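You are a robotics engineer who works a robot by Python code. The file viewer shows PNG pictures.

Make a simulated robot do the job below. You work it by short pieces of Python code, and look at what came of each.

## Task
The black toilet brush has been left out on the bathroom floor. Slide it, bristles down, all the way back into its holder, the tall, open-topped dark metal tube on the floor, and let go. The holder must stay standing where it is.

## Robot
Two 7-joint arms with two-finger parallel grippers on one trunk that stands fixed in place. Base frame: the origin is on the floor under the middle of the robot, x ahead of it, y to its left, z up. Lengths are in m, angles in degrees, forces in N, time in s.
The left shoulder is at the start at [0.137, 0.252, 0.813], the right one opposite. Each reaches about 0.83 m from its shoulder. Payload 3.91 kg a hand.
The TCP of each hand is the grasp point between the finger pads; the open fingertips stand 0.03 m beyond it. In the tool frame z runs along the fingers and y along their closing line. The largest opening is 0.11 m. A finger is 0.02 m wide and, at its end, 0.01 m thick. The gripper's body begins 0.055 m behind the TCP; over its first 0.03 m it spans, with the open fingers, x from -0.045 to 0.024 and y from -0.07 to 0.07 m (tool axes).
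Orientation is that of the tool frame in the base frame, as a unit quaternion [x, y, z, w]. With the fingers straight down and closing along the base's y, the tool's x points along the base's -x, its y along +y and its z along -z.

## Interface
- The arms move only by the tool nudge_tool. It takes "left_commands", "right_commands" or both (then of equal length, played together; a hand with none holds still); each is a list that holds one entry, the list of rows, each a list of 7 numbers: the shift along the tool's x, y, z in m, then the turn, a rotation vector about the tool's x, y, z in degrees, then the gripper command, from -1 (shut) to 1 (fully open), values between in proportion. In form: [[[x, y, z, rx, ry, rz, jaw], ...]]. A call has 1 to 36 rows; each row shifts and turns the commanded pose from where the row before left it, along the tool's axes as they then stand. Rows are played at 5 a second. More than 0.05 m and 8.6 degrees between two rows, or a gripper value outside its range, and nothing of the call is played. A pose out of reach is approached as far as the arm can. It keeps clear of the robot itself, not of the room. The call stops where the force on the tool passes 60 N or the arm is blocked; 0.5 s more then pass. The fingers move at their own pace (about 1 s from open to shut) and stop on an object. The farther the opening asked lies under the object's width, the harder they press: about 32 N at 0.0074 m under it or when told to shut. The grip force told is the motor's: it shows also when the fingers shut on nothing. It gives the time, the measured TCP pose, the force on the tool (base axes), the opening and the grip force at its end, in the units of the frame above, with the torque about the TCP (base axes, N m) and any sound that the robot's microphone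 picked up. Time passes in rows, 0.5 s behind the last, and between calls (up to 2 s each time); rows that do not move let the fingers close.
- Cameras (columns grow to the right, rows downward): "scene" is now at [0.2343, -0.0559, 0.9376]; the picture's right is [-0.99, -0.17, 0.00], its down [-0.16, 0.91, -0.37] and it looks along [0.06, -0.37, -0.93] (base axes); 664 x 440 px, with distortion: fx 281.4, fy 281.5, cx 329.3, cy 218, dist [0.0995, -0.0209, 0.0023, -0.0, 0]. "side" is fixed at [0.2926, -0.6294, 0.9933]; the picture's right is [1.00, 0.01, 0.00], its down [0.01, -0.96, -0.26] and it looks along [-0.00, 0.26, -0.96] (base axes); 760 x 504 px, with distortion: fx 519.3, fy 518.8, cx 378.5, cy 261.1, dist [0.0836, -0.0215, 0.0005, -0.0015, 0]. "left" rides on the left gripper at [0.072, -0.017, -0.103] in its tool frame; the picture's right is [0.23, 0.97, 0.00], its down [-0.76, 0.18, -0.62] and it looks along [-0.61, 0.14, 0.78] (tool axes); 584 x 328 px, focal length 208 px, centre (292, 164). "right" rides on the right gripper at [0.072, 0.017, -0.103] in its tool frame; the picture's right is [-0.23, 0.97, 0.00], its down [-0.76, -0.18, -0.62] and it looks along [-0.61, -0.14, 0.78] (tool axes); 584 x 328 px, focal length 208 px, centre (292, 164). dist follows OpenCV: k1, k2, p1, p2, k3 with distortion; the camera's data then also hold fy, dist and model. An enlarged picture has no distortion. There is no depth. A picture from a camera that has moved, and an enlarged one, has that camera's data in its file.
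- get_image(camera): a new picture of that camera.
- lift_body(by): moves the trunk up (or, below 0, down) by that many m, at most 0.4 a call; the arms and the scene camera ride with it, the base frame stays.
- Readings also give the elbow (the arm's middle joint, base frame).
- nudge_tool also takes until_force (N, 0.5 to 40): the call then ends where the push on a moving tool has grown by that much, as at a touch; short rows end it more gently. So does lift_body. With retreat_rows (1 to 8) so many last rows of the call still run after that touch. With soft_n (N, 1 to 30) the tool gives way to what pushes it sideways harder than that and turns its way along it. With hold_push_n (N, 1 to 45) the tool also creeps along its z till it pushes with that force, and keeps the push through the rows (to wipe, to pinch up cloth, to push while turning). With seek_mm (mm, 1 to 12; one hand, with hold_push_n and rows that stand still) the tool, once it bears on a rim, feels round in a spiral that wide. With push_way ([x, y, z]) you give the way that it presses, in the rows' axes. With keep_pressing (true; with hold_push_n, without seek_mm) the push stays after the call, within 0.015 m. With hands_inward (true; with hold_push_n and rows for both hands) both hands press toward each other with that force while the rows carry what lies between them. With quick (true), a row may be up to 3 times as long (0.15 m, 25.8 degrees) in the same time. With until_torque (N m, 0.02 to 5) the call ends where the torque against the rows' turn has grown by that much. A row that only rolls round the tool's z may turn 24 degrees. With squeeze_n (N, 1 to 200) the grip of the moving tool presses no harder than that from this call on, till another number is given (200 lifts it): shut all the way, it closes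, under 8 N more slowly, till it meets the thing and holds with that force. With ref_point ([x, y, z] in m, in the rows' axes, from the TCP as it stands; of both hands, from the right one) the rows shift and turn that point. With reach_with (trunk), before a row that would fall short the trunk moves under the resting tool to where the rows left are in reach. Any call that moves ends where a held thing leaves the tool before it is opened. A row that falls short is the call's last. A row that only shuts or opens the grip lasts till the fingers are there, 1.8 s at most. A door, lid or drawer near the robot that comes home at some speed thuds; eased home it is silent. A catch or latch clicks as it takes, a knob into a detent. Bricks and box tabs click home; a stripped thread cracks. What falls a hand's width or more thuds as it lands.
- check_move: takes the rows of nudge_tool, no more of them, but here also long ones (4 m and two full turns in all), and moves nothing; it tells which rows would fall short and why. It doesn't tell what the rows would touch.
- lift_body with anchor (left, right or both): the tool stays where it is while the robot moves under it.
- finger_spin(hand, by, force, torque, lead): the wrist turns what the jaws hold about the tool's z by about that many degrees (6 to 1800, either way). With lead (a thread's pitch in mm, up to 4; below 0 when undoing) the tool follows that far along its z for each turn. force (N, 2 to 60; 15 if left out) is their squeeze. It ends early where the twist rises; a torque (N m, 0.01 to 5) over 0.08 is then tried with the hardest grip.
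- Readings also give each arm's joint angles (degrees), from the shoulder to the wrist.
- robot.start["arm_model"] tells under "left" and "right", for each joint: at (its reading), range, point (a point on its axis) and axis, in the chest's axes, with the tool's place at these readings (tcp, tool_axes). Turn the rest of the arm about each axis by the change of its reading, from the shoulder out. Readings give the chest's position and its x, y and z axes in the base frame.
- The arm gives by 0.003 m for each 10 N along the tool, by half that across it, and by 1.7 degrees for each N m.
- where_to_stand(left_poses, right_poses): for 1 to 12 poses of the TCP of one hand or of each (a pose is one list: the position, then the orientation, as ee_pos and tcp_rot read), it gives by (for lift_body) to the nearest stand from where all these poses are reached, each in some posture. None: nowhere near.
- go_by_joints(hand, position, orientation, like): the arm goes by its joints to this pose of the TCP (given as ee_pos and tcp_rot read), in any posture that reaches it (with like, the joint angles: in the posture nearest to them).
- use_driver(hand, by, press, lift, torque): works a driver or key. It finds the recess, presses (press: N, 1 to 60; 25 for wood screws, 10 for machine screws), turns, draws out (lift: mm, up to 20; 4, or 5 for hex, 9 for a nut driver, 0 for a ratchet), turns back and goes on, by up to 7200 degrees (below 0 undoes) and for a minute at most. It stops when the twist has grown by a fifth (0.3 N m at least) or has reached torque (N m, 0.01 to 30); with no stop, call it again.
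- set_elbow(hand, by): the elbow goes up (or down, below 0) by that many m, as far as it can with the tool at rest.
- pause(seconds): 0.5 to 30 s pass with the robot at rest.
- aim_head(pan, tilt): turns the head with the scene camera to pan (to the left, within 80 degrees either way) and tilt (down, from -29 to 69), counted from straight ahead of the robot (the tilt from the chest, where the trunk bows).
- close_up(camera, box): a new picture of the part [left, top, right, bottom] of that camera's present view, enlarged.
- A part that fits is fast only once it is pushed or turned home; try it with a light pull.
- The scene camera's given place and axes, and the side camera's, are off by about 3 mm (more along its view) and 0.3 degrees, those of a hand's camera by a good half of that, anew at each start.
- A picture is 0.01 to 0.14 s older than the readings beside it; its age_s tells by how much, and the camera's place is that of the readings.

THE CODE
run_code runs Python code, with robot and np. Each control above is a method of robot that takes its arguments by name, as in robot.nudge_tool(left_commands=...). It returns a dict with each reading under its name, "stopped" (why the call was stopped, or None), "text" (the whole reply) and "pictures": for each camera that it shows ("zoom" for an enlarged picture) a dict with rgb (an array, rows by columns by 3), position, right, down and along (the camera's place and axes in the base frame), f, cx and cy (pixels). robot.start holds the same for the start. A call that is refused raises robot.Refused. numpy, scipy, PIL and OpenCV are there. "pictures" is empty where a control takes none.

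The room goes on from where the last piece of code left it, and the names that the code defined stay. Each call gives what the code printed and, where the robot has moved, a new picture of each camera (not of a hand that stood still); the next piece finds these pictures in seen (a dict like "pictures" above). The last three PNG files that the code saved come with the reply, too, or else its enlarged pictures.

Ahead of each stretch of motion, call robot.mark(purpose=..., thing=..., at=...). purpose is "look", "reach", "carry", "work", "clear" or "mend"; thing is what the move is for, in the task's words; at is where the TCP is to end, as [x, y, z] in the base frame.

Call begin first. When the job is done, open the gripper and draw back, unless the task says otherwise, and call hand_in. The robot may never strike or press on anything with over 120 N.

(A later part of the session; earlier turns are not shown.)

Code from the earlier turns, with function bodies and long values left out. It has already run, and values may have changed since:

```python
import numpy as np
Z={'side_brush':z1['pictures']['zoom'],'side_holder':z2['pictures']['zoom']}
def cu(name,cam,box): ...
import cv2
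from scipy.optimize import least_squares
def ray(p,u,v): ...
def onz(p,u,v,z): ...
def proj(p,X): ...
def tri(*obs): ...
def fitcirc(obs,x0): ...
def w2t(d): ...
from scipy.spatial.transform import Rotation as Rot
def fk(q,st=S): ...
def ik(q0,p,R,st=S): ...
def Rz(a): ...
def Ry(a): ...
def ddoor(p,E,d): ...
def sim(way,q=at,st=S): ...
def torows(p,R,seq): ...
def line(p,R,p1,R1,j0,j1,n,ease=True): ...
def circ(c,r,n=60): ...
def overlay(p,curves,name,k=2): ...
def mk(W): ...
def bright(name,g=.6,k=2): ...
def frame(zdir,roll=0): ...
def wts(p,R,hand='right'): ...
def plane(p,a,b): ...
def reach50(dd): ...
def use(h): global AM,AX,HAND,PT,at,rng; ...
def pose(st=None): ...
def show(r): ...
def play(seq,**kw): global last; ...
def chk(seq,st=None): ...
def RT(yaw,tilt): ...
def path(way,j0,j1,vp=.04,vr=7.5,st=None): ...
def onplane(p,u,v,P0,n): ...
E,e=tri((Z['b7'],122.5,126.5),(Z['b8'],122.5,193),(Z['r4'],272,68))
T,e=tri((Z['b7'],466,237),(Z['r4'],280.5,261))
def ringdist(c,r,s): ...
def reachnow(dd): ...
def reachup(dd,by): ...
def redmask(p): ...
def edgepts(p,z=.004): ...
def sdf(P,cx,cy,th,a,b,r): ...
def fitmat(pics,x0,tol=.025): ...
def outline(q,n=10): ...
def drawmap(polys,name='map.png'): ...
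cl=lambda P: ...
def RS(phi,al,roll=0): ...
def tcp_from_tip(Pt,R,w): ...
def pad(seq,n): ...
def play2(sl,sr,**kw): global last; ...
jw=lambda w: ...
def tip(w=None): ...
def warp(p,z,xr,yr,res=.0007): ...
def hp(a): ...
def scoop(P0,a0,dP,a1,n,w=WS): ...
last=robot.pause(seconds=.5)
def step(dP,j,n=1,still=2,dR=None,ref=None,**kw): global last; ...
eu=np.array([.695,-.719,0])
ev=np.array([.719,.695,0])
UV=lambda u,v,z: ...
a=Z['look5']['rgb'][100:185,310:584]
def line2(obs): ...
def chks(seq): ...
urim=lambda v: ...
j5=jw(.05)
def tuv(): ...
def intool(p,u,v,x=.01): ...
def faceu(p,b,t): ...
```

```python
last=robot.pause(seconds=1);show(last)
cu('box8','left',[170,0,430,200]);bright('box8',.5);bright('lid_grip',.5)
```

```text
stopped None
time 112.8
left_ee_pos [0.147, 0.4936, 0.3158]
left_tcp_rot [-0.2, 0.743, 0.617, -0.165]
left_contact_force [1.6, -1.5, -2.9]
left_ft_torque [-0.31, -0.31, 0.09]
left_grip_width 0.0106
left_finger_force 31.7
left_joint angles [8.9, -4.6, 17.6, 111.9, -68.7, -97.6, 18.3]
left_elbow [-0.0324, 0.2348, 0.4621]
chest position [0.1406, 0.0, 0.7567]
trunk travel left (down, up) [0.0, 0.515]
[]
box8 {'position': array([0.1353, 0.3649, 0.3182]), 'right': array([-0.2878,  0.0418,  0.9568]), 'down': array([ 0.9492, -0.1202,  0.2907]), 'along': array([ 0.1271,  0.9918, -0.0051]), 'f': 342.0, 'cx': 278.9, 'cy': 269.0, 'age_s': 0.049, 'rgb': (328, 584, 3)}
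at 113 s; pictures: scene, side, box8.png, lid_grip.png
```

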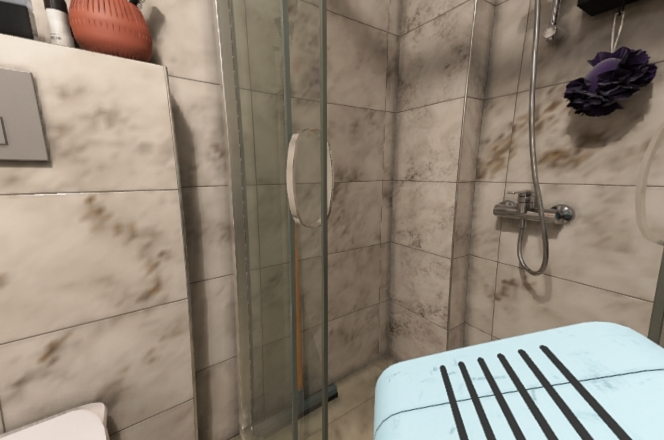

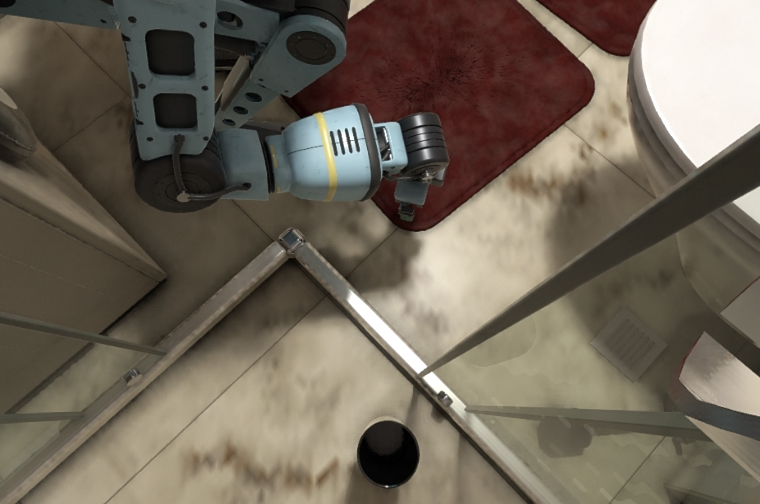

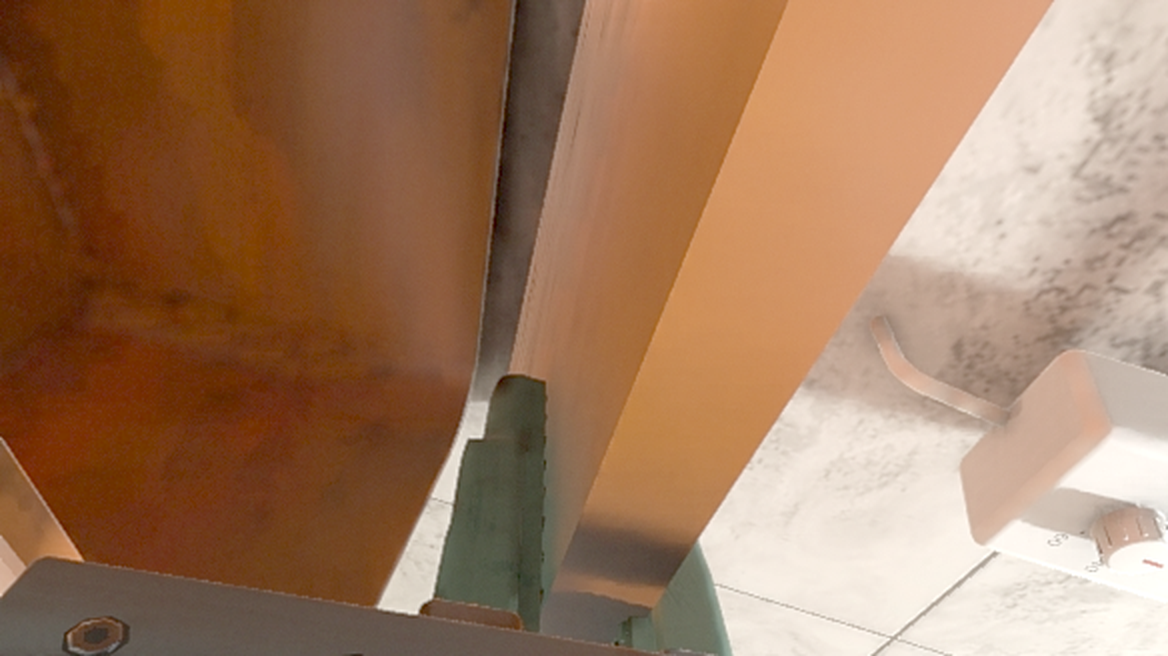

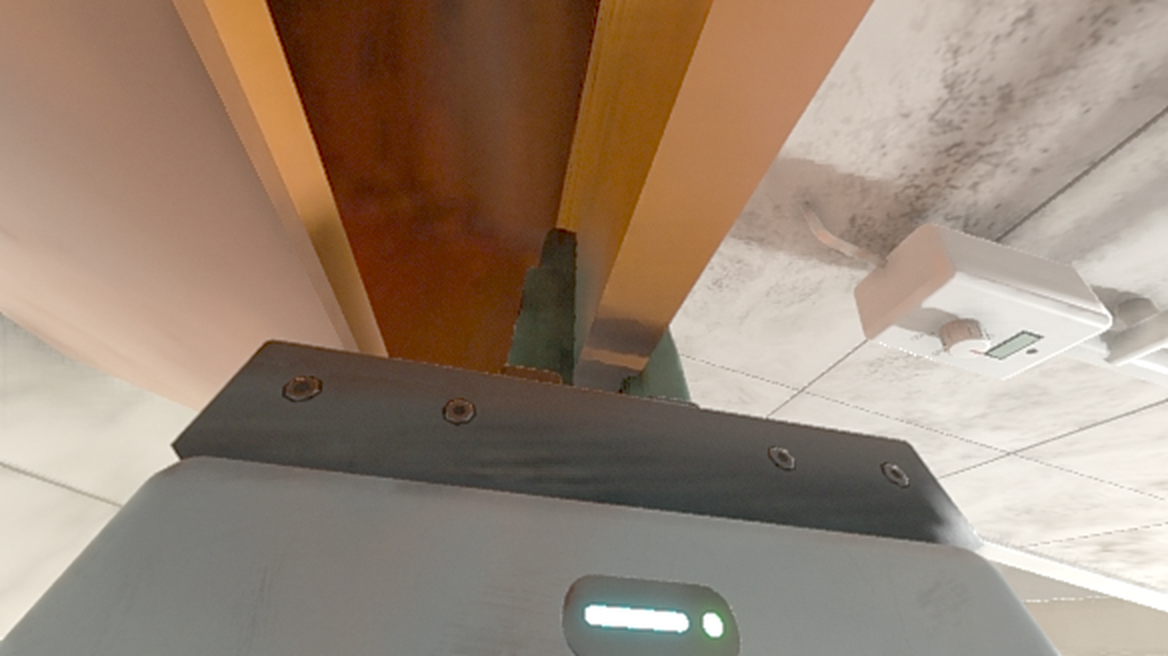

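```python
lid_up=last
wl=[(UV(-.20,.465,.34),RS(115,82)),(UV(-.06,.52,.42),RS(80,86)),([.50,.33,.50],RS(25,90)),([.55,.22,.56],RS(-35,90)),([.48,.11,.57],RS(-84,90))]
use('left');sim(wl,q=np.array(last['left_joint angles']),st=last);sl=path(wl,-1,-1,vp=.03,vr=7);tl=chks(sl);print(len(sl),tl)
use('right');wr=[([.42,-.29,.33],RS(80,40)),([.52,-.24,.57],RS(90,90))]
sim(wr+[([.522,-.09,.57],RS(90,90))],q=np.array(last['right_joint angles']),st=last);sr=path(wr,1,jw(.06),vp=.018,vr=4);tr=chks(sr);print(len(sr),tr)
```

```text
[0.195 0.467 0.34 ] [  12.   -5.   11.  115.  -77. -101.   13.] err 0.000 elb [-0.014  0.232  0.454] dL 0.775 dR 0.897 wr dR 0.881
[0.332 0.405 0.42 ] [ 14.   3.  -9. 126. -88. -89.  -3.] err 0.000 elb [-0.005  0.266  0.449] dL 0.810 dR 0.925 wr dR 0.801
[0.5  0.33 0.5 ] [ 24.  27. -15. 136. -63. -56. -16.] err 0.000 elb [0.06  0.396 0.456] dL 0.948 dR 1.024 wr dR 0.831
[0.55 0.22 0.56] [ 42.  61. -22. 133. -30. -12. -10.] err 0.000 elb [0.167 0.537 0.568] dL 1.107 dR 1.135 wr dR 0.909
[0.48 0.11 0.57] [ 74.  60. -49. 124. -33.  31.   0.] err 0.000 elb [0.255 0.529 0.585] dL 1.123 dR 1.115 wr dR 0.884
34 every row is in reach
[ 0.42 -0.29  0.33] [ 29.  30.   9. 115.  70. -86.  16.] err 0.000 elb [ 0.091 -0.42   0.46 ] dL 0.217 dR 0.321 wr dR 0.172
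[ 0.52 -0.24  0.57] [ 58.  22.  13. 104. 115. -96.  29.] err 0.000 elb [ 0.241 -0.384  0.447] dL 0.366 dR 0.234 wr dR 0.213
[ 0.522 -0.09   0.57 ] [ 59.  10.  -3. 112.  98. -84.  33.] err 0.000 elb [ 0.25  -0.309  0.427] dL 0.411 dR 0.296 wr dR 0.337
28 every row is in reach
at 113 s; pictures: scene, side
```

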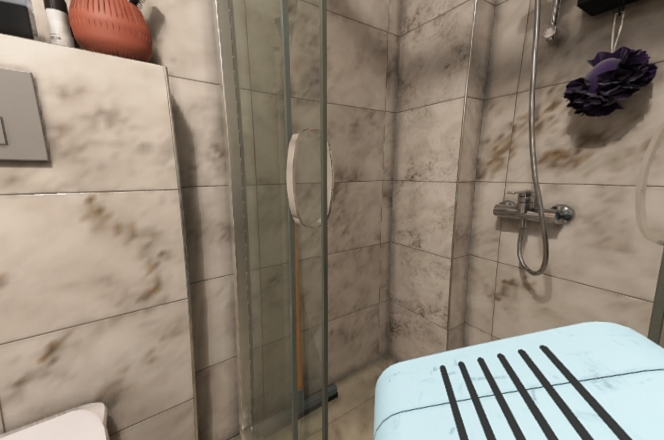

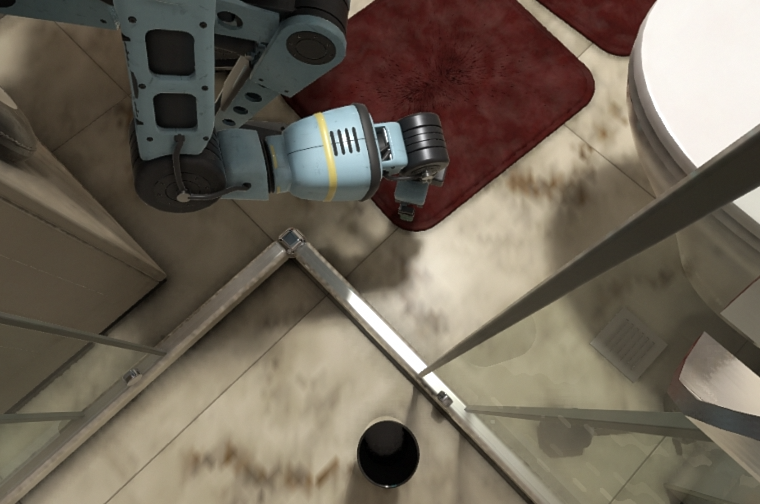

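```python
X,e=tri((Z['box_before'],490,141),(Z['lid_grip'],479,164));print('knob uvz',X@eu,X@ev,X[2],e)
wl=[(UV(-.20,.465,.34),RS(115,82)),(UV(-.05,.53,.42),RS(80,86)),([.56,.31,.50],RS(25,90)),([.63,.16,.56],RS(-35,90)),([.53,.08,.57],RS(-84,90))]
use('left');sim(wl,q=np.array(last['left_joint angles']),st=last);sl=path(wl,-1,-1,vp=.035,vr=7);tl=chks(sl);print(len(sl),tl)
use('right');wr=[([.42,-.29,.33],RS(80,40)),([.53,-.275,.56],RS(86,88))]
sim(wr+[([.572,-.12,.57],RS(90,90))],q=np.array(last['right_joint angles']),st=last);sr=path(wr,1,jw(.06),vp=.016,vr=4);tr=chks(sr);print(len(sr),tr)
WL_OUT=wl
if tl.startswith('every') and tr.startswith('every') and max(len(sl),len(sr))<=36:
    robot.mark(purpose='mend',thing='box lid, as an aid to reach the brush',at=wl[-1][0])
    last=robot.aim_head(pan=-5,tilt=58)
    k=20
    r=play2(sl[:k],sr[:k])
    el=np.array(last['left_elbow']);print('elbow u',el@eu)
```

```text
knob uvz -0.42110282691918727 0.5396628530383737 0.5603000681348668 [np.float64(0.002868280674144499), np.float64(0.0028682806741445644)]
[0.195 0.467 0.34 ] [  12.   -5.   11.  115.  -77. -101.   13.] err 0.000 elb [-0.014  0.232  0.454] dL 0.775 dR 0.897 wr dR 0.881
[0.346 0.404 0.42 ] [ 17.   3.  -8. 125. -88. -89.  -4.] err 0.000 elb [0.009 0.265 0.441] dL 0.811 dR 0.919 wr dR 0.800
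[0.56 0.31 0.5 ] [ 36.  22. -18. 128. -60. -56. -22.] err 0.000 elb [0.12  0.367 0.43 ] dL 0.931 dR 0.979 wr dR 0.810
[0.63 0.16 0.56] [ 69.  49. -41. 121. -10. -17. -30.] err 0.000 elb [0.26  0.49  0.532] dL 1.088 dR 1.075 wr dR 0.855
[0.53 0.08 0.57] [104.  56. -80. 115.  -6.  27. -20.] err 0.000 elb [0.331 0.513 0.63 ] dL 1.134 dR 1.093 wr dR 0.861
33 every row is in reach
[ 0.42 -0.29  0.33] [ 29.  30.   9. 115.  70. -86.  16.] err 0.000 elb [ 0.091 -0.42   0.46 ] dL 0.217 dR 0.321 wr dR 0.172
[ 0.53  -0.275  0.56 ] [ 58.  25.  16. 101. 114. -97.  27.] err 0.000 elb [ 0.237 -0.4    0.454] dL 0.356 dR 0.223 wr dR 0.187
[ 0.572 -0.12   0.57 ] [ 67.  12.  -1. 101. 102. -87.  29.] err 0.000 elb [ 0.29  -0.322  0.445] dL 0.438 dR 0.270 wr dR 0.338
30 every row is in reach
stopped None
time 119.0
left_ee_pos [0.6191, 0.2405, 0.5241]
left_tcp_rot [0.51, 0.495, 0.496, 0.498]
left_contact_force [-1.1, -0.6, -1.7]
left_ft_torque [-0.04, 0.22, -0.01]
left_grip_width 0.0106
left_finger_force 32.0
left_joint angles [47.9, 31.8, -24.1, 125.2, -35.7, -41.3, -30.4]
left_elbow [0.1845, 0.4183, 0.4543]
chest position [0.1406, 0.0, 0.7569]
trunk travel left (down, up) [0.0, 0.515]
["left joints allow a turn about the tool's z of: [180.0, -140.0]", "right joints allow a turn about the tool's z of: [150.0, -190.0]"]
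stopped None
time 119.0
right_ee_pos [0.4691, -0.2899, 0.4359]
right_tcp_rot [0.059, 0.859, 0.508, 0.029]
right_contact_force [-0.7, 0.6, -0.5]
right_ft_torque [0.01, 0.03, -0.05]
right_grip_width 0.077
right_finger_force 0.0
right_joint angles [40.4, 30.7, 14.8, 110.0, 94.1, -94.0, 18.4]
right_elbow [0.1487, -0.4296, 0.4565]
chest position [0.1406, 0.0, 0.7569]
trunk travel left (down, up) [0.0, 0.515]
["left joints allow a turn about the tool's z of: [180.0, -140.0]", "right joints allow a turn about the tool's z of: [150.0, -190.0]"]
elbow u -0.1725302
at 119 s; pictures: scene, right, left, side
```

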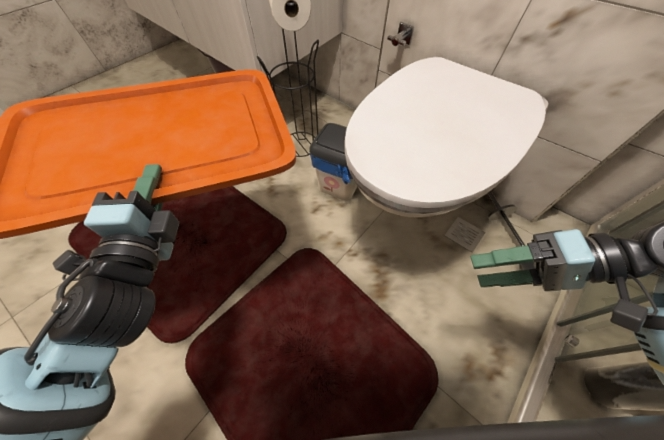

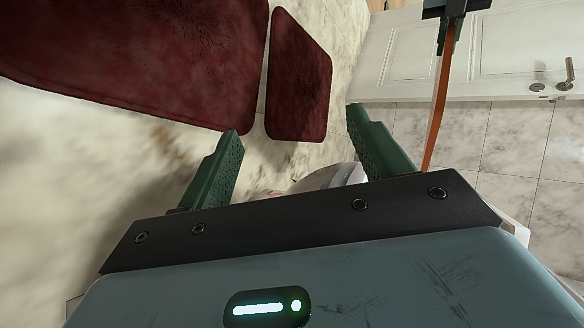

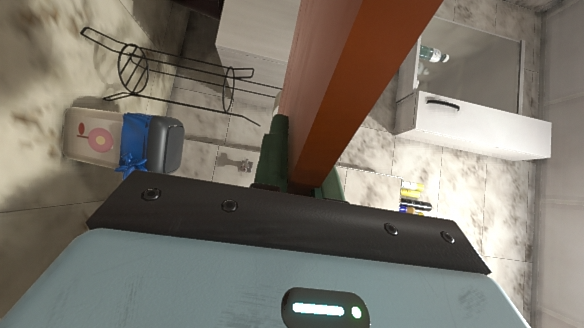

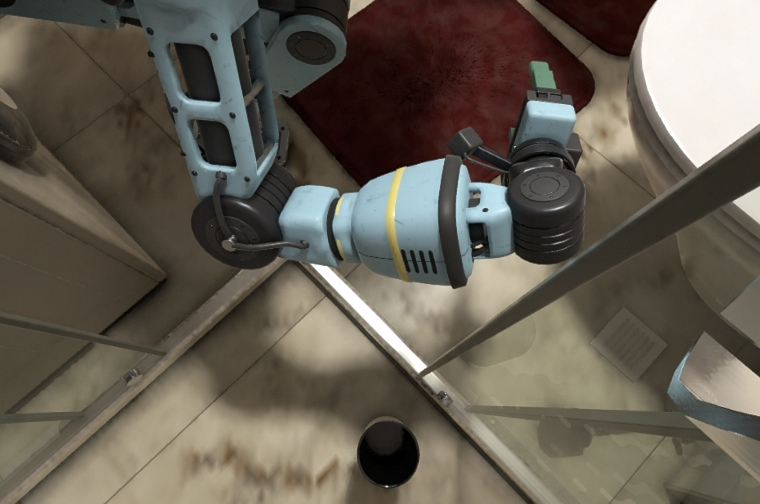

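```python
lidview=[(seen['scene'],last)]
r=play2(sl[k:],sr[k:])
```

```text
stopped None
time 122.1
left_ee_pos [0.5282, 0.0822, 0.5713]
left_tcp_rot [0.707, 0.033, 0.042, 0.705]
left_contact_force [0.0, 0.1, -2.1]
left_ft_torque [0.17, 0.06, -0.02]
left_grip_width 0.0106
left_finger_force 31.5
left_joint angles [103.5, 56.7, -80.1, 115.3, -6.6, 26.3, -20.8]
left_elbow [0.3295, 0.5147, 0.6328]
chest position [0.1406, -0.0001, 0.757]
trunk travel left (down, up) [0.0, 0.515]
["left joints allow a turn about the tool's z of: [200.0, -250.0]", "right joints allow a turn about the tool's z of: [180.0, -200.0]"]
stopped None
time 122.1
right_ee_pos [0.5273, -0.2737, 0.559]
right_tcp_rot [0.025, 0.718, 0.695, 0.026]
right_contact_force [-0.2, 0.8, -0.2]
right_ft_torque [-0.01, 0.03, -0.03]
right_grip_width 0.0599
right_finger_force 0.1
right_joint angles [57.4, 25.1, 15.6, 100.9, 114.5, -96.3, 25.9]
right_elbow [0.2368, -0.3988, 0.4555]
chest position [0.1406, -0.0001, 0.757]
trunk travel left (down, up) [0.0, 0.515]
["left joints allow a turn about the tool's z of: [200.0, -250.0]", "right joints allow a turn about the tool's z of: [180.0, -200.0]"]
at 122 s; pictures: scene, right, left, side
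```

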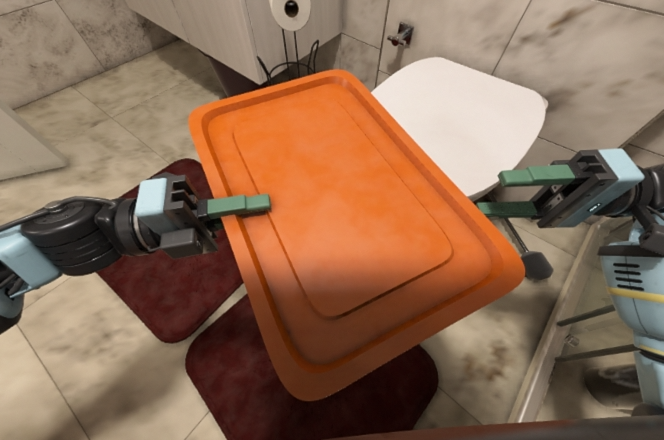

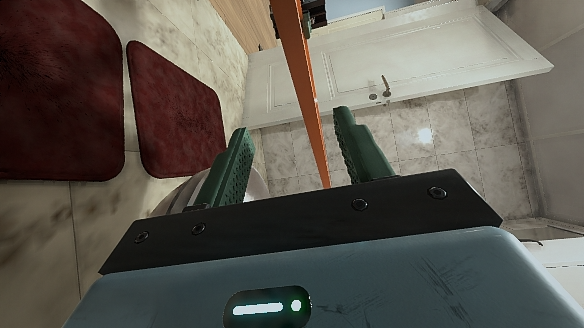

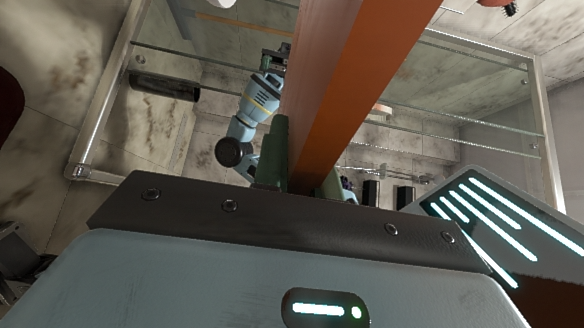

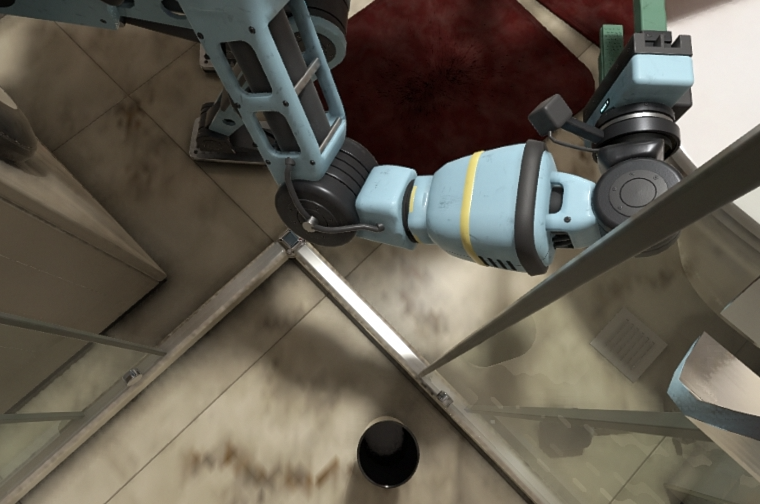

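```python
def orange(p):
    a=cv2.GaussianBlur(p['rgb'],(3,3),0).astype(float);return (a[...,0]>1.5*a[...,1])&(a[...,1]>1.35*a[...,2])&(a[...,0]>70)
def lidpts(p,P0,n):
    m=cv2.morphologyEx(orange(p).astype(np.uint8),cv2.MORPH_OPEN,np.ones((3,3),np.uint8))
    cn,_=cv2.findContours(m,cv2.RETR_EXTERNAL,cv2.CHAIN_APPROX_NONE);c=max(cn,key=cv2.contourArea)[:,0];h,w=m.shape
    c=c[(c[:,0]>2)&(c[:,1]>2)&(c[:,0]<w-3)&(c[:,1]<h-3)]
    return np.array([onplane(p,u,v,P0,n) for u,v in c])
def fitlid(p,st,x0,fix=None,off=.005):
    p_,R_=pose(st);X=(lidpts(p,p_+off*R_[:,1],R_[:,1])-p_)@R_;P=X[:,[0,2]]
    f=least_squares(lambda q:sdf(P,*q,*([] if fix is None else fix)),x0,loss='cauchy',f_scale=.002,x_scale=[.01,.01,2,.01,.01,.01][:len(x0)]);return f.x,np.median(np.abs(f.fun))
use('left');HO_L=last;Z['ho_scene']=seen['scene'];Z['ho_left']=seen['left']
LIDL,e=fitlid(seen['scene'],last,[.02,.095,-14,.21,.13,.03]);print(np.round(LIDL,4),e)
print(fitlid(*lidview[0],LIDL[:3],LIDL[3:]))
pL,RLh=pose();cL=pL+RLh@[LIDL[0],0,LIDL[1]];th=np.radians(LIDL[2]);eL=RLh@[np.cos(th),0,np.sin(th)];fL=RLh@[-np.sin(th),0,np.cos(th)]
print('centre',cL,'long',eL,'cross',fL,'edge mid',cL+LIDL[4]*fL)
m=orange(seen['right']);a_=seen['right']['rgb'].astype(int)
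for v in (20,60,100,140,175):
    us=[u for u in range(255,345) if a_[v,u,0]>1.6*a_[v,u,1] and a_[v,u,0]>2.4*a_[v,u,2]]
    if us:print(v,us[0],us[-1],[np.round(onplane(seen['right'],u,v,cL+LIDL[4]*fL,fL),4) for u in (us[0]-.5,us[-1]+.5)])
```

```text
[  0.0265   0.1104 -15.5536   0.224    0.1465   0.0445] 0.0008600381191839271
(array([  0.02459107,   0.11026175, -15.12954266]), np.float64(0.005497330540657347))
centre [ 0.56621027 -0.0247526   0.57140314] long [0.92947317 0.36866174 0.01296691] cross [ 0.36867578 -0.92955703  0.0013778 ] edge mid [ 0.62021004 -0.16090438  0.57160495]
20 274 316 [array([ 0.4681, -0.2213,  0.5606]), array([ 0.4742, -0.2188,  0.5857])]
60 287 309 [array([ 0.4943, -0.2109,  0.5617]), array([ 0.4984, -0.2092,  0.5777])]
100 298 313 [array([ 0.533 , -0.1955,  0.5616]), array([ 0.5369, -0.194 ,  0.5755])]
140 310 321 [array([ 0.5975, -0.1699,  0.5625]), array([ 0.6018, -0.1682,  0.5763])]
175 320 327 [array([ 0.7024, -0.1283,  0.5632]), array([ 0.7072, -0.1264,  0.5761])]
at 122 s; pictures: none, as the robot has not moved
```

```python
for uv in [(145,295),(268,278),(268,224),(350,213)]:
    X=onz(Z['b7'],*uv,0);print('wall foot uv',round(X@eu,3),round(X@ev,3))
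nL=np.array([-.008,0,1.]);nL/=np.linalg.norm(nL);cL[2]=.569
eL=eL-nL*(eL@nL);eL/=np.linalg.norm(eL);fL=np.cross(eL,nL)
A_,B_,RC=LIDL[3:]
zt=-fL*np.cos(np.radians(50))+eL*np.sin(np.radians(50));RHO=np.c_[np.cross(nL,zt),nL,zt]
PHO=cL-(A_-RC)*eL+(B_-RC)*fL-.012*zt;print(PHO,np.round(RHO,2))
O=outline([0,0,0,A_,B_,RC],7);O=np.vstack([np.linspace(a_,b_,max(2,int(np.linalg.norm(b_-a_)/.02)),endpoint=False) for a_,b_ in zip(O,np.roll(O,-1,0))])
LP=(cL+O[:,:1]*eL+O[:,1:]*fL-PHO)@RHO
CcT=(cL+(A_-RC)*eL-(B_-RC)*fL-PHO)@RHO;print('far corner centre in tool',CcT)
TO=np.array([(.95,-.63),(.871,-.569),(.753,-.467),(.66,-.365),(.622,-.321),(.605,-.261),(.607,-.199),(.633,-.135),(.718,-.076),(.8,-.074),(.95,-.13),(1.2,-.36)],np.float32)
def segd(X,a_,b_):
    a_=np.array(a_,float);d_=np.array(b_)-a_;t=np.clip((X-a_)@d_/(d_@d_),0,1);return np.linalg.norm(X-a_-t[:,None]*d_,axis=1)
def clear(X,J=None):
    u,v=X@eu,X@ev;o={}
    dt=np.array([-cv2.pointPolygonTest(TO,(float(x[0]),float(x[1])),True) for x in X]);dz=X[:,2]-.45
    o['toilet']=np.where((dt>0)&(dz>0),np.hypot(dt,dz),np.maximum(dt,dz)).min()
    o['glass']=np.hypot(np.maximum(.668-u,0),np.maximum(np.abs(v+.13)-.015,0)).min()
    o['wall']=min(np.hypot(np.maximum(1.085-u,0),np.maximum(.04-v,0)).min(),(1.21-u).min());o['floor']=X[:,2].min()
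    o['legs']=min(min(segd(X,[.23,s*.11,.3],[-.2,s*.11,.45]).min(),segd(X,[.23,s*.11,.3],[0,s*.11,.08]).min()) for s in (1,-1))-.09
    if J is not None:o['arm']=min(segd(X,J[1],J[3]).min(),segd(X,J[3],J[5]).min())-.07
    return {k:round(float(x),3) for k,x in o.items()}
def simseq(seq,pts,q=None,every=3):
    q=np.array(last[HAND+'_joint angles']) if q is None else q
    for i,(p,R,j) in enumerate(seq):
        q,e=ik(q,p,R,last);J=fk(q,last)[2]
        if i%every==every-1 or i==len(seq)-1:
            armp=np.vstack([np.linspace(J[1],J[3],5),np.linspace(J[3],J[5],7),np.linspace(J[5],p-.055*R[:,2],3)]);ca=clear(armp)
            print(i,np.round(p,2),np.round(q).astype(int),'e%.3f'%e,'elb',np.round(J[3],2),'armglass',ca['glass'],'armtoilet',ca['toilet'],clear(p+pts@R.T,J) if pts is not None else '')
    return q
def fake(p,R):return {HAND+'_ee_pos':p,HAND+'_tcp_rot':Rot.from_matrix(R).as_quat()}
use('right')
s_in=path([([.455,-.25,.567],RS(70,90)),(PHO,RHO)],jw(.06),jw(.05),vp=.02,vr=5);q1=simseq(s_in,None)
AZ=-60;eh=np.array([np.cos(np.radians(AZ)),np.sin(np.radians(AZ)),0]);RK=RT(AZ,17)
Sx=E+.113*a;Cc=np.r_[(Sx+.078*eh)[:2],RC+.014];PK=Cc-RK@CcT;print('rake tcp',PK)
wk=[([.40,-.24,.59],RS(54,60)),([.40,-.32,.58],RS(44,25)),([.44,-.40,.56],RT(-50,8)),(PK-.05*eh+[0,0,.085],RK)]
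s_k=path(wk,-1,-1,vp=.02,vr=5,st=fake(PHO,RHO));q2=simseq(s_k+[(PK+[0,0,.04],RK,-1),(PK,RK,-1)],LP,q1,2)
```

```text
wall foot uv 1.202 -0.108
wall foot uv 1.202 0.031
wall foot uv 1.091 0.039
wall foot uv 1.092 0.118
[ 0.4312175  -0.19630834  0.56792006] [[-0.88 -0.01  0.48]
 [ 0.48  0.    0.88]
 [-0.01  1.    0.  ]]
far corner centre in tool [-7.45590672e-02 -7.50776396e-17  4.18189831e-01]
2 [ 0.49 -0.27  0.56] [ 47  22  22 114 113 -90  30] e0.000 elb [ 0.18 -0.39  0.44] armglass 0.12 armtoilet 0.18 
5 [ 0.44 -0.23  0.57] [ 34  14  26 132 105 -80  33] e0.000 elb [ 0.1  -0.34  0.43] armglass 0.153 armtoilet 0.219 
8 [ 0.43 -0.2   0.57] [ 29   8  22 139  97 -75  34] e0.000 elb [ 0.07 -0.31  0.42] armglass 0.201 armtoilet 0.232 
Traceback (most recent call last):
  File "code66", line 36, in <module>
    Sx=E+.113*a;Cc=np.r_[(Sx+.078*eh)[:2],RC+.014];PK=Cc-RK@CcT;print('rake tcp',PK)
                   ~~~~~^^^^^^^^^^^^^^^^^^^^^^^^^^
ValueError: all the input arrays must have same number of dimensions, but the array at index 0 has 3 dimension(s) and the array at index 1 has 1 dimension(s)
at 122 s; pictures: none, as the robot has not moved
```

```python
aB=(T-E)/np.linalg.norm(T-E)
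Sx=E+.113*aB;Cc=np.r_[(Sx+.078*eh)[:2],RC+.014];PK=Cc-RK@CcT;print('rake tcp',PK)
wk=[([.42,-.24,.59],RS(54,60)),([.41,-.32,.58],RS(44,25)),([.45,-.40,.56],RT(-50,8)),(PK-.05*eh+[0,0,.085],RK)]
s_k=path(wk,-1,-1,vp=.02,vr=5,st=fake(PHO,RHO));q2=simseq(s_k+[(PK+[0,0,.04],RK,-1),(PK,RK,-1)],LP,q1,2)
```

```text
rake tcp [ 0.62851602 -0.55661516  0.43659838]
1 [ 0.43 -0.2   0.57] [ 29  11  24 142  93 -75  40] e0.000 elb [ 0.08 -0.33  0.43] armglass 0.198 armtoilet 0.239 {'toilet': 0.099, 'glass': 0.328, 'wall': 0.456, 'floor': 0.536, 'legs': 0.201, 'arm': 0.088}
3 [ 0.43 -0.22  0.58] [ 31  17  26 144  88 -77  52] e0.023 elb [ 0.09 -0.36  0.43] armglass 0.186 armtoilet 0.252 {'toilet': 0.049, 'glass': 0.315, 'wall': 0.432, 'floor': 0.467, 'legs': 0.19, 'arm': 0.088}
5 [ 0.42 -0.23  0.59] [ 33  24  28 144  84 -82  63] e0.051 elb [ 0.1  -0.4   0.45] armglass 0.171 armtoilet 0.264 {'toilet': -0.004, 'glass': 0.302, 'wall': 0.408, 'floor': 0.4, 'legs': 0.179, 'arm': 0.088}
7 [ 0.42 -0.25  0.59] [ 35  31  29 144  82 -87  73] e0.066 elb [ 0.12 -0.44  0.47] armglass 0.16 armtoilet 0.275 {'toilet': -0.059, 'glass': 0.286, 'wall': 0.383, 'floor': 0.335, 'legs': 0.157, 'arm': 0.088}
9 [ 0.41 -0.27  0.59] [ 38  39  30 144  83 -93  81] e0.067 elb [ 0.14 -0.47  0.49] armglass 0.155 armtoilet 0.284 {'toilet': -0.109, 'glass': 0.267, 'wall': 0.359, 'floor': 0.274, 'legs': 0.129, 'arm': 0.087}
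11 [ 0.41 -0.29  0.59] [ 40  46  29 144  84 -99  87] e0.056 elb [ 0.15 -0.5   0.52] armglass 0.15 armtoilet 0.289 {'toilet': -0.098, 'glass': 0.245, 'wall': 0.334, 'floor': 0.218, 'legs': 0.099, 'arm': 0.085}
13 [ 0.41 -0.31  0.58] [  42   53   26  144   84 -103   92] e0.037 elb [ 0.16 -0.52  0.55] armglass 0.147 armtoilet 0.288 {'toilet': -0.039, 'glass': 0.222, 'wall': 0.304, 'floor': 0.172, 'legs': 0.075, 'arm': 0.082}
15 [ 0.42 -0.34  0.58] [  46   60   21  144   83 -106   94] e0.012 elb [ 0.18 -0.55  0.58] armglass 0.143 armtoilet 0.283 {'toilet': 0.026, 'glass': 0.196, 'wall': 0.269, 'floor': 0.138, 'legs': 0.066, 'arm': 0.081}
17 [ 0.43 -0.37  0.57] [  51   67   11  141   80 -108   95] e0.000 elb [ 0.19 -0.56  0.62] armglass 0.128 armtoilet 0.271 {'toilet': 0.104, 'glass': 0.172, 'wall': 0.227, 'floor': 0.119, 'legs': 0.078, 'arm': 0.081}
19 [ 0.45 -0.4   0.56] [  61   72   -4  134   76 -110   93] e0.000 elb [ 0.21 -0.57  0.65] armglass 0.107 armtoilet 0.254 {'toilet': 0.179, 'glass': 0.142, 'wall': 0.177, 'floor': 0.112, 'legs': 0.112, 'arm': 0.079}
21 [ 0.47 -0.43  0.55] [  69   70  -12  127   70 -113   89] e0.000 elb [ 0.22 -0.56  0.64] armglass 0.091 armtoilet 0.237 {'toilet': 0.196, 'glass': 0.111, 'wall': 0.136, 'floor': 0.111, 'legs': 0.151, 'arm': 0.077}
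23 [ 0.5  -0.45  0.54] [  73   68  -16  120   64 -112   85] e0.000 elb [ 0.24 -0.56  0.63] armglass 0.079 armtoilet 0.225 {'toilet': 0.186, 'glass': 0.101, 'wall': 0.099, 'floor': 0.109, 'legs': 0.19, 'arm': 0.078}
25 [ 0.54 -0.47  0.54] [  76   65  -18  113   59 -110   81] e0.000 elb [ 0.25 -0.55  0.63] armglass 0.065 armtoilet 0.213 {'toilet': 0.161, 'glass': 0.102, 'wall': 0.067, 'floor': 0.105, 'legs': 0.229, 'arm': 0.081}
27 [ 0.57 -0.49  0.53] [  80   62  -21  105   54 -107   77] e0.000 elb [ 0.27 -0.54  0.62] armglass 0.054 armtoilet 0.2 {'toilet': 0.137, 'glass': 0.106, 'wall': 0.047, 'floor': 0.102, 'legs': 0.271, 'arm': 0.083}
29 [ 0.6  -0.51  0.52] [  84   60  -23   97   50 -105   74] e0.000 elb [ 0.28 -0.53  0.62] armglass 0.051 armtoilet 0.188 {'toilet': 0.116, 'glass': 0.108, 'wall': 0.038, 'floor': 0.099, 'legs': 0.307, 'arm': 0.085}
31 [ 0.63 -0.56  0.48] [ 86  56 -26  82  46 -96  65] e0.000 elb [ 0.3  -0.52  0.61] armglass 0.046 armtoilet 0.169 {'toilet': 0.121, 'glass': 0.095, 'wall': 0.034, 'floor': 0.054, 'legs': 0.361, 'arm': 0.088}
32 [ 0.63 -0.56  0.44] [ 83  55 -27  80  44 -91  65] e0.000 elb [ 0.29 -0.52  0.59] armglass 0.049 armtoilet 0.154 {'toilet': 0.121, 'glass': 0.095, 'wall': 0.034, 'floor': 0.014, 'legs': 0.363, 'arm': 0.088}
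at 122 s; pictures: none, as the robot has not moved
```

```python
print(np.round(RS(-60,17,-90)-RK,3).max())
AZ=-59;eh=np.array([np.cos(np.radians(AZ)),np.sin(np.radians(AZ)),0]);RK=RT(AZ,19)
Sx=E+.113*aB;Cc=np.r_[(Sx+.078*eh)[:2],RC+.014];PK=Cc-RK@CcT;print('rake tcp',PK)
wk=[([.51,-.24,.63],RS(28,103,-42)),([.50,-.33,.66],RS(-18,118,-85)),([.46,-.41,.59],RS(-50,103,-90)),([.49,-.45,.49],RS(-55,62,-90)),(PK-.06*eh+[0,0,.055],RT(AZ,26))]
s_k=path(wk,-1,-1,vp=.03,vr=7,st=fake(PHO,RHO));q2=simseq(s_k+[(PK-.015*eh+[0,0,.035],RT(AZ,21),-1),(PK,RK,-1)],LP,q1,2)
print(chks(s_in+s_k[::2]+[(PK,RK,-1)]))
```

```text
0.0
rake tcp [ 0.62004232 -0.54642866  0.42961261]
1 [ 0.44 -0.2   0.58] [ 30   6  23 141  93 -72  31] e0.000 elb [ 0.08 -0.3   0.42] armglass 0.203 armtoilet 0.23 {'toilet': 0.139, 'glass': 0.33, 'wall': 0.43, 'floor': 0.557, 'legs': 0.206, 'arm': 0.088}
3 [ 0.46 -0.21  0.59] [ 31   3  23 142  86 -67  24] e0.000 elb [ 0.09 -0.28  0.42] armglass 0.21 armtoilet 0.224 {'toilet': 0.174, 'glass': 0.324, 'wall': 0.367, 'floor': 0.541, 'legs': 0.225, 'arm': 0.088}
5 [ 0.49 -0.22  0.61] [ 33   0  23 143  80 -62  16] e0.000 elb [ 0.1  -0.26  0.41] armglass 0.219 armtoilet 0.221 {'toilet': 0.19, 'glass': 0.319, 'wall': 0.322, 'floor': 0.532, 'legs': 0.255, 'arm': 0.088}
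7 [ 0.5  -0.23  0.62] [ 35  -3  22 144  75 -55   6] e0.000 elb [ 0.11 -0.24  0.41] armglass 0.23 armtoilet 0.219 {'toilet': 0.161, 'glass': 0.314, 'wall': 0.298, 'floor': 0.529, 'legs': 0.29, 'arm': 0.088}
9 [ 0.51 -0.24  0.64] [ 36  -6  20 144  70 -49  -5] e0.000 elb [ 0.11 -0.23  0.41] armglass 0.24 armtoilet 0.221 {'toilet': 0.119, 'glass': 0.31, 'wall': 0.294, 'floor': 0.531, 'legs': 0.323, 'arm': 0.088}
11 [ 0.52 -0.25  0.65] [ 36  -9  19 144  67 -42 -16] e0.000 elb [ 0.12 -0.21  0.41] armglass 0.25 armtoilet 0.225 {'toilet': 0.09, 'glass': 0.305, 'wall': 0.307, 'floor': 0.537, 'legs': 0.35, 'arm': 0.088}
13 [ 0.52 -0.27  0.66] [ 36 -10  17 144  64 -34 -28] e0.000 elb [ 0.12 -0.2   0.41] armglass 0.259 armtoilet 0.231 {'toilet': 0.096, 'glass': 0.298, 'wall': 0.288, 'floor': 0.546, 'legs': 0.366, 'arm': 0.088}
15 [ 0.52 -0.28  0.67] [ 35 -11  16 144  61 -26 -38] e0.000 elb [ 0.11 -0.2   0.42] armglass 0.268 armtoilet 0.236 {'toilet': 0.104, 'glass': 0.288, 'wall': 0.257, 'floor': 0.554, 'legs': 0.377, 'arm': 0.088}
17 [ 0.51 -0.3   0.67] [ 34 -13  15 144  56 -18 -46] e0.002 elb [ 0.1  -0.18  0.42] armglass 0.269 armtoilet 0.241 {'toilet': 0.107, 'glass': 0.275, 'wall': 0.218, 'floor': 0.557, 'legs': 0.381, 'arm': 0.088}
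19 [ 0.5  -0.33  0.66] [ 32 -17  15 144  49 -11 -53] e0.003 elb [ 0.1  -0.16  0.43] armglass 0.258 armtoilet 0.244 {'toilet': 0.098, 'glass': 0.255, 'wall': 0.17, 'floor': 0.548, 'legs': 0.379, 'arm': 0.088}
21 [ 0.49 -0.35  0.65] [ 31 -23  17 144  40  -5 -55] e0.008 elb [ 0.1  -0.13  0.44] armglass 0.237 armtoilet 0.245 {'toilet': 0.087, 'glass': 0.225, 'wall': 0.121, 'floor': 0.524, 'legs': 0.373, 'arm': 0.086}
23 [ 0.47 -0.38  0.62] [ 33 -23  22 143  23  -2 -48] e0.062 elb [ 0.11 -0.13  0.43] armglass 0.215 armtoilet 0.244 {'toilet': 0.13, 'glass': 0.188, 'wall': 0.074, 'floor': 0.482, 'legs': 0.364, 'arm': 0.072}
25 [ 0.46 -0.41  0.59] [ 39 -23  29 142  -7  -4 -28] e0.137 elb [ 0.13 -0.14  0.43] armglass 0.194 armtoilet 0.238 {'toilet': 0.187, 'glass': 0.122, 'wall': 0.046, 'floor': 0.418, 'legs': 0.351, 'arm': 0.049}
27 [ 0.46 -0.43  0.54] [ 33 -23  17 140 -60 -36  35] e0.000 elb [ 0.1  -0.13  0.44] armglass 0.181 armtoilet 0.226 {'toilet': 0.198, 'glass': 0.077, 'wall': 0.076, 'floor': 0.341, 'legs': 0.34, 'arm': 0.088}
29 [ 0.47 -0.44  0.51] [ 38 -19  19 139 -46 -52  24] e0.000 elb [ 0.13 -0.15  0.43] armglass 0.174 armtoilet 0.211 {'toilet': 0.193, 'glass': 0.073, 'wall': 0.076, 'floor': 0.278, 'legs': 0.335, 'arm': 0.088}
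31 [ 0.49 -0.45  0.49] [ 47 -17  23 136 -37 -69  16] e0.000 elb [ 0.18 -0.17  0.42] armglass 0.17 armtoilet 0.193 {'toilet': 0.181, 'glass': 0.086, 'wall': 0.065, 'floor': 0.238, 'legs': 0.333, 'arm': 0.088}
33 [ 0.53 -0.47  0.48] [ 61 -13  29 128 -33 -85  11] e0.000 elb [ 0.26 -0.19  0.43] armglass 0.176 armtoilet 0.176 {'toilet': 0.16, 'glass': 0.095, 'wall': 0.053, 'floor': 0.203, 'legs': 0.328, 'arm': 0.088}
35 [ 0.57 -0.49  0.48] [ 75  -7  33 114 -34 -98   9] e0.000 elb [ 0.33 -0.23  0.46] armglass 0.192 armtoilet 0.164 {'toilet': 0.133, 'glass': 0.103, 'wall': 0.041, 'floor': 0.127, 'legs': 0.319, 'arm': 0.087}
37 [ 0.59 -0.49  0.48] [  82   -4   35  105  -34 -103    9] e0.000 elb [ 0.36 -0.24  0.48] armglass 0.2 armtoilet 0.159 {'toilet': 0.118, 'glass': 0.109, 'wall': 0.034, 'floor': 0.097, 'legs': 0.318, 'arm': 0.085}
39 [ 0.62 -0.55  0.43] [ 87   3  41  85 -29 -97  11] e0.000 elb [ 0.38 -0.29  0.5 ] armglass 0.185 armtoilet 0.152 {'toilet': 0.124, 'glass': 0.101, 'wall': 0.034, 'floor': 0.014, 'legs': 0.357, 'arm': 0.088}
every row is in reach
at 122 s; pictures: scene, side
```

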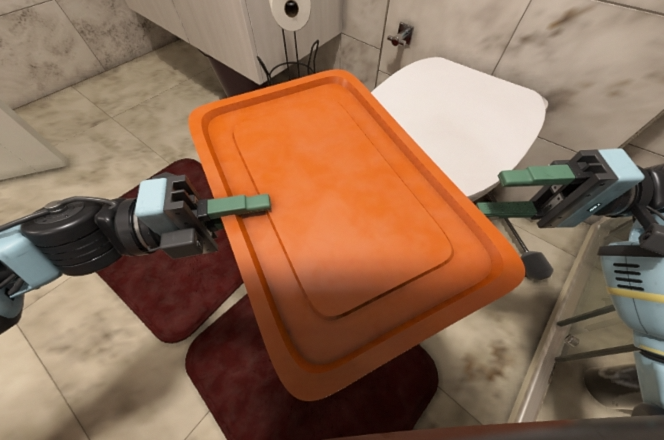

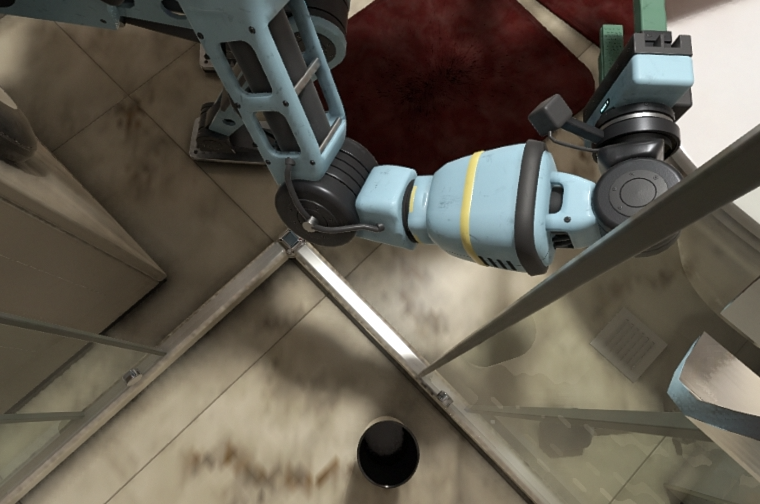

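```python
wk=[([.52,-.22,.66],RS(28,90,-42)),([.55,-.31,.72],RS(-15,88,-85)),([.50,-.41,.68],RS(-48,80,-90)),([.52,-.45,.56],RS(-55,55,-90)),(PK-.06*eh+[0,0,.055],RT(AZ,26))]
s_k=path(wk,-1,-1,vp=.03,vr=7,st=fake(PHO,RHO));q2=simseq(s_k+[(PK-.015*eh+[0,0,.035],RT(AZ,21),-1),(PK,RK,-1)],LP,q1,2)
print(chks(s_in+s_k[::2]+[(PK,RK,-1)]))
```

```text
1 [ 0.44 -0.2   0.58] [ 30   8  22 142  91 -72  34] e0.000 elb [ 0.08 -0.31  0.42] armglass 0.206 armtoilet 0.232 {'toilet': 0.142, 'glass': 0.333, 'wall': 0.432, 'floor': 0.558, 'legs': 0.207, 'arm': 0.088}
3 [ 0.47 -0.2   0.61] [ 34   7  21 144  79 -68  34] e0.016 elb [ 0.11 -0.3   0.42] armglass 0.214 armtoilet 0.235 {'toilet': 0.184, 'glass': 0.334, 'wall': 0.371, 'floor': 0.544, 'legs': 0.228, 'arm': 0.087}
5 [ 0.49 -0.21  0.63] [ 38   6  19 144  66 -65  33] e0.042 elb [ 0.13 -0.3   0.41] armglass 0.224 armtoilet 0.24 {'toilet': 0.18, 'glass': 0.335, 'wall': 0.324, 'floor': 0.535, 'legs': 0.265, 'arm': 0.082}
7 [ 0.51 -0.22  0.65] [ 43   6  15 144  52 -64  31] e0.059 elb [ 0.16 -0.29  0.41] armglass 0.238 armtoilet 0.246 {'toilet': 0.148, 'glass': 0.336, 'wall': 0.294, 'floor': 0.528, 'legs': 0.302, 'arm': 0.076}
9 [ 0.53 -0.23  0.67] [ 48   6  11 144  38 -65  29] e0.066 elb [ 0.19 -0.29  0.41] armglass 0.252 armtoilet 0.256 {'toilet': 0.102, 'glass': 0.337, 'wall': 0.277, 'floor': 0.521, 'legs': 0.338, 'arm': 0.069}
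11 [ 0.55 -0.24  0.69] [ 54   8   7 144  24 -68  26] e0.067 elb [ 0.22 -0.3   0.42] armglass 0.265 armtoilet 0.267 {'toilet': 0.066, 'glass': 0.336, 'wall': 0.264, 'floor': 0.516, 'legs': 0.371, 'arm': 0.062}
13 [ 0.56 -0.26  0.71] [ 59  10   3 144  11 -73  23] e0.069 elb [ 0.25 -0.31  0.43] armglass 0.271 armtoilet 0.278 {'toilet': 0.065, 'glass': 0.329, 'wall': 0.201, 'floor': 0.515, 'legs': 0.399, 'arm': 0.056}
15 [ 0.56 -0.29  0.72] [ 62  11   0 144  -3 -79  21] e0.073 elb [ 0.26 -0.32  0.43] armglass 0.268 armtoilet 0.288 {'toilet': 0.065, 'glass': 0.312, 'wall': 0.129, 'floor': 0.515, 'legs': 0.419, 'arm': 0.05}
17 [ 0.55 -0.32  0.72] [ 63  12  -2 144 -17 -85  19] e0.078 elb [ 0.27 -0.32  0.44] armglass 0.265 armtoilet 0.295 {'toilet': 0.065, 'glass': 0.283, 'wall': 0.06, 'floor': 0.515, 'legs': 0.43, 'arm': 0.047}
19 [ 0.52 -0.36  0.71] [ 63  13  -3 144 -30 -90  18] e0.077 elb [ 0.27 -0.32  0.44] armglass 0.249 armtoilet 0.295 {'toilet': 0.079, 'glass': 0.245, 'wall': 0.008, 'floor': 0.505, 'legs': 0.431, 'arm': 0.05}
21 [ 0.5  -0.4   0.69] [ 61  12   0 144 -39 -95  19] e0.059 elb [ 0.26 -0.32  0.43] armglass 0.214 armtoilet 0.296 {'toilet': 0.137, 'glass': 0.198, 'wall': 0.0, 'floor': 0.471, 'legs': 0.42, 'arm': 0.06}
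23 [ 0.5  -0.43  0.64] [ 58  10   4 144 -40 -98  22] e0.022 elb [ 0.24 -0.31  0.43] armglass 0.193 armtoilet 0.265 {'toilet': 0.167, 'glass': 0.121, 'wall': 0.029, 'floor': 0.401, 'legs': 0.389, 'arm': 0.076}
25 [ 0.51 -0.44  0.58] [  57    7   10  140  -34 -100   23] e0.000 elb [ 0.24 -0.3   0.42] armglass 0.186 armtoilet 0.227 {'toilet': 0.164, 'glass': 0.107, 'wall': 0.042, 'floor': 0.331, 'legs': 0.355, 'arm': 0.087}
27 [ 0.54 -0.46  0.53] [  62    6   16  129  -27 -104   23] e0.000 elb [ 0.26 -0.29  0.43] armglass 0.187 armtoilet 0.194 {'toilet': 0.15, 'glass': 0.109, 'wall': 0.04, 'floor': 0.256, 'legs': 0.33, 'arm': 0.085}
29 [ 0.57 -0.48  0.5 ] [  71    7   21  114  -22 -109   23] e0.000 elb [ 0.31 -0.3   0.45] armglass 0.196 armtoilet 0.17 {'toilet': 0.129, 'glass': 0.108, 'wall': 0.036, 'floor': 0.144, 'legs': 0.32, 'arm': 0.082}
31 [ 0.59 -0.49  0.48] [  76    8   24  105  -20 -110   23] e0.000 elb [ 0.33 -0.31  0.47] armglass 0.198 armtoilet 0.159 {'toilet': 0.118, 'glass': 0.109, 'wall': 0.034, 'floor': 0.097, 'legs': 0.318, 'arm': 0.081}
33 [ 0.62 -0.55  0.43] [  81   12   29   85  -15 -101   22] e0.000 elb [ 0.35 -0.34  0.49] armglass 0.17 armtoilet 0.152 {'toilet': 0.124, 'glass': 0.101, 'wall': 0.034, 'floor': 0.014, 'legs': 0.357, 'arm': 0.087}
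right hand would fall short: row 12, 13, 14, 15, 16, 17, 18, 19, 20, 21, 22, 23, 24 (row 12: joint 4 at its end (1 is at the shoulder); short by 0.031 m and 13.0 degrees; another posture of the arm reaches the last pose; with reach_with the robot looks for a place from which the rows are in reach)
at 122 s; pictures: scene, side
```

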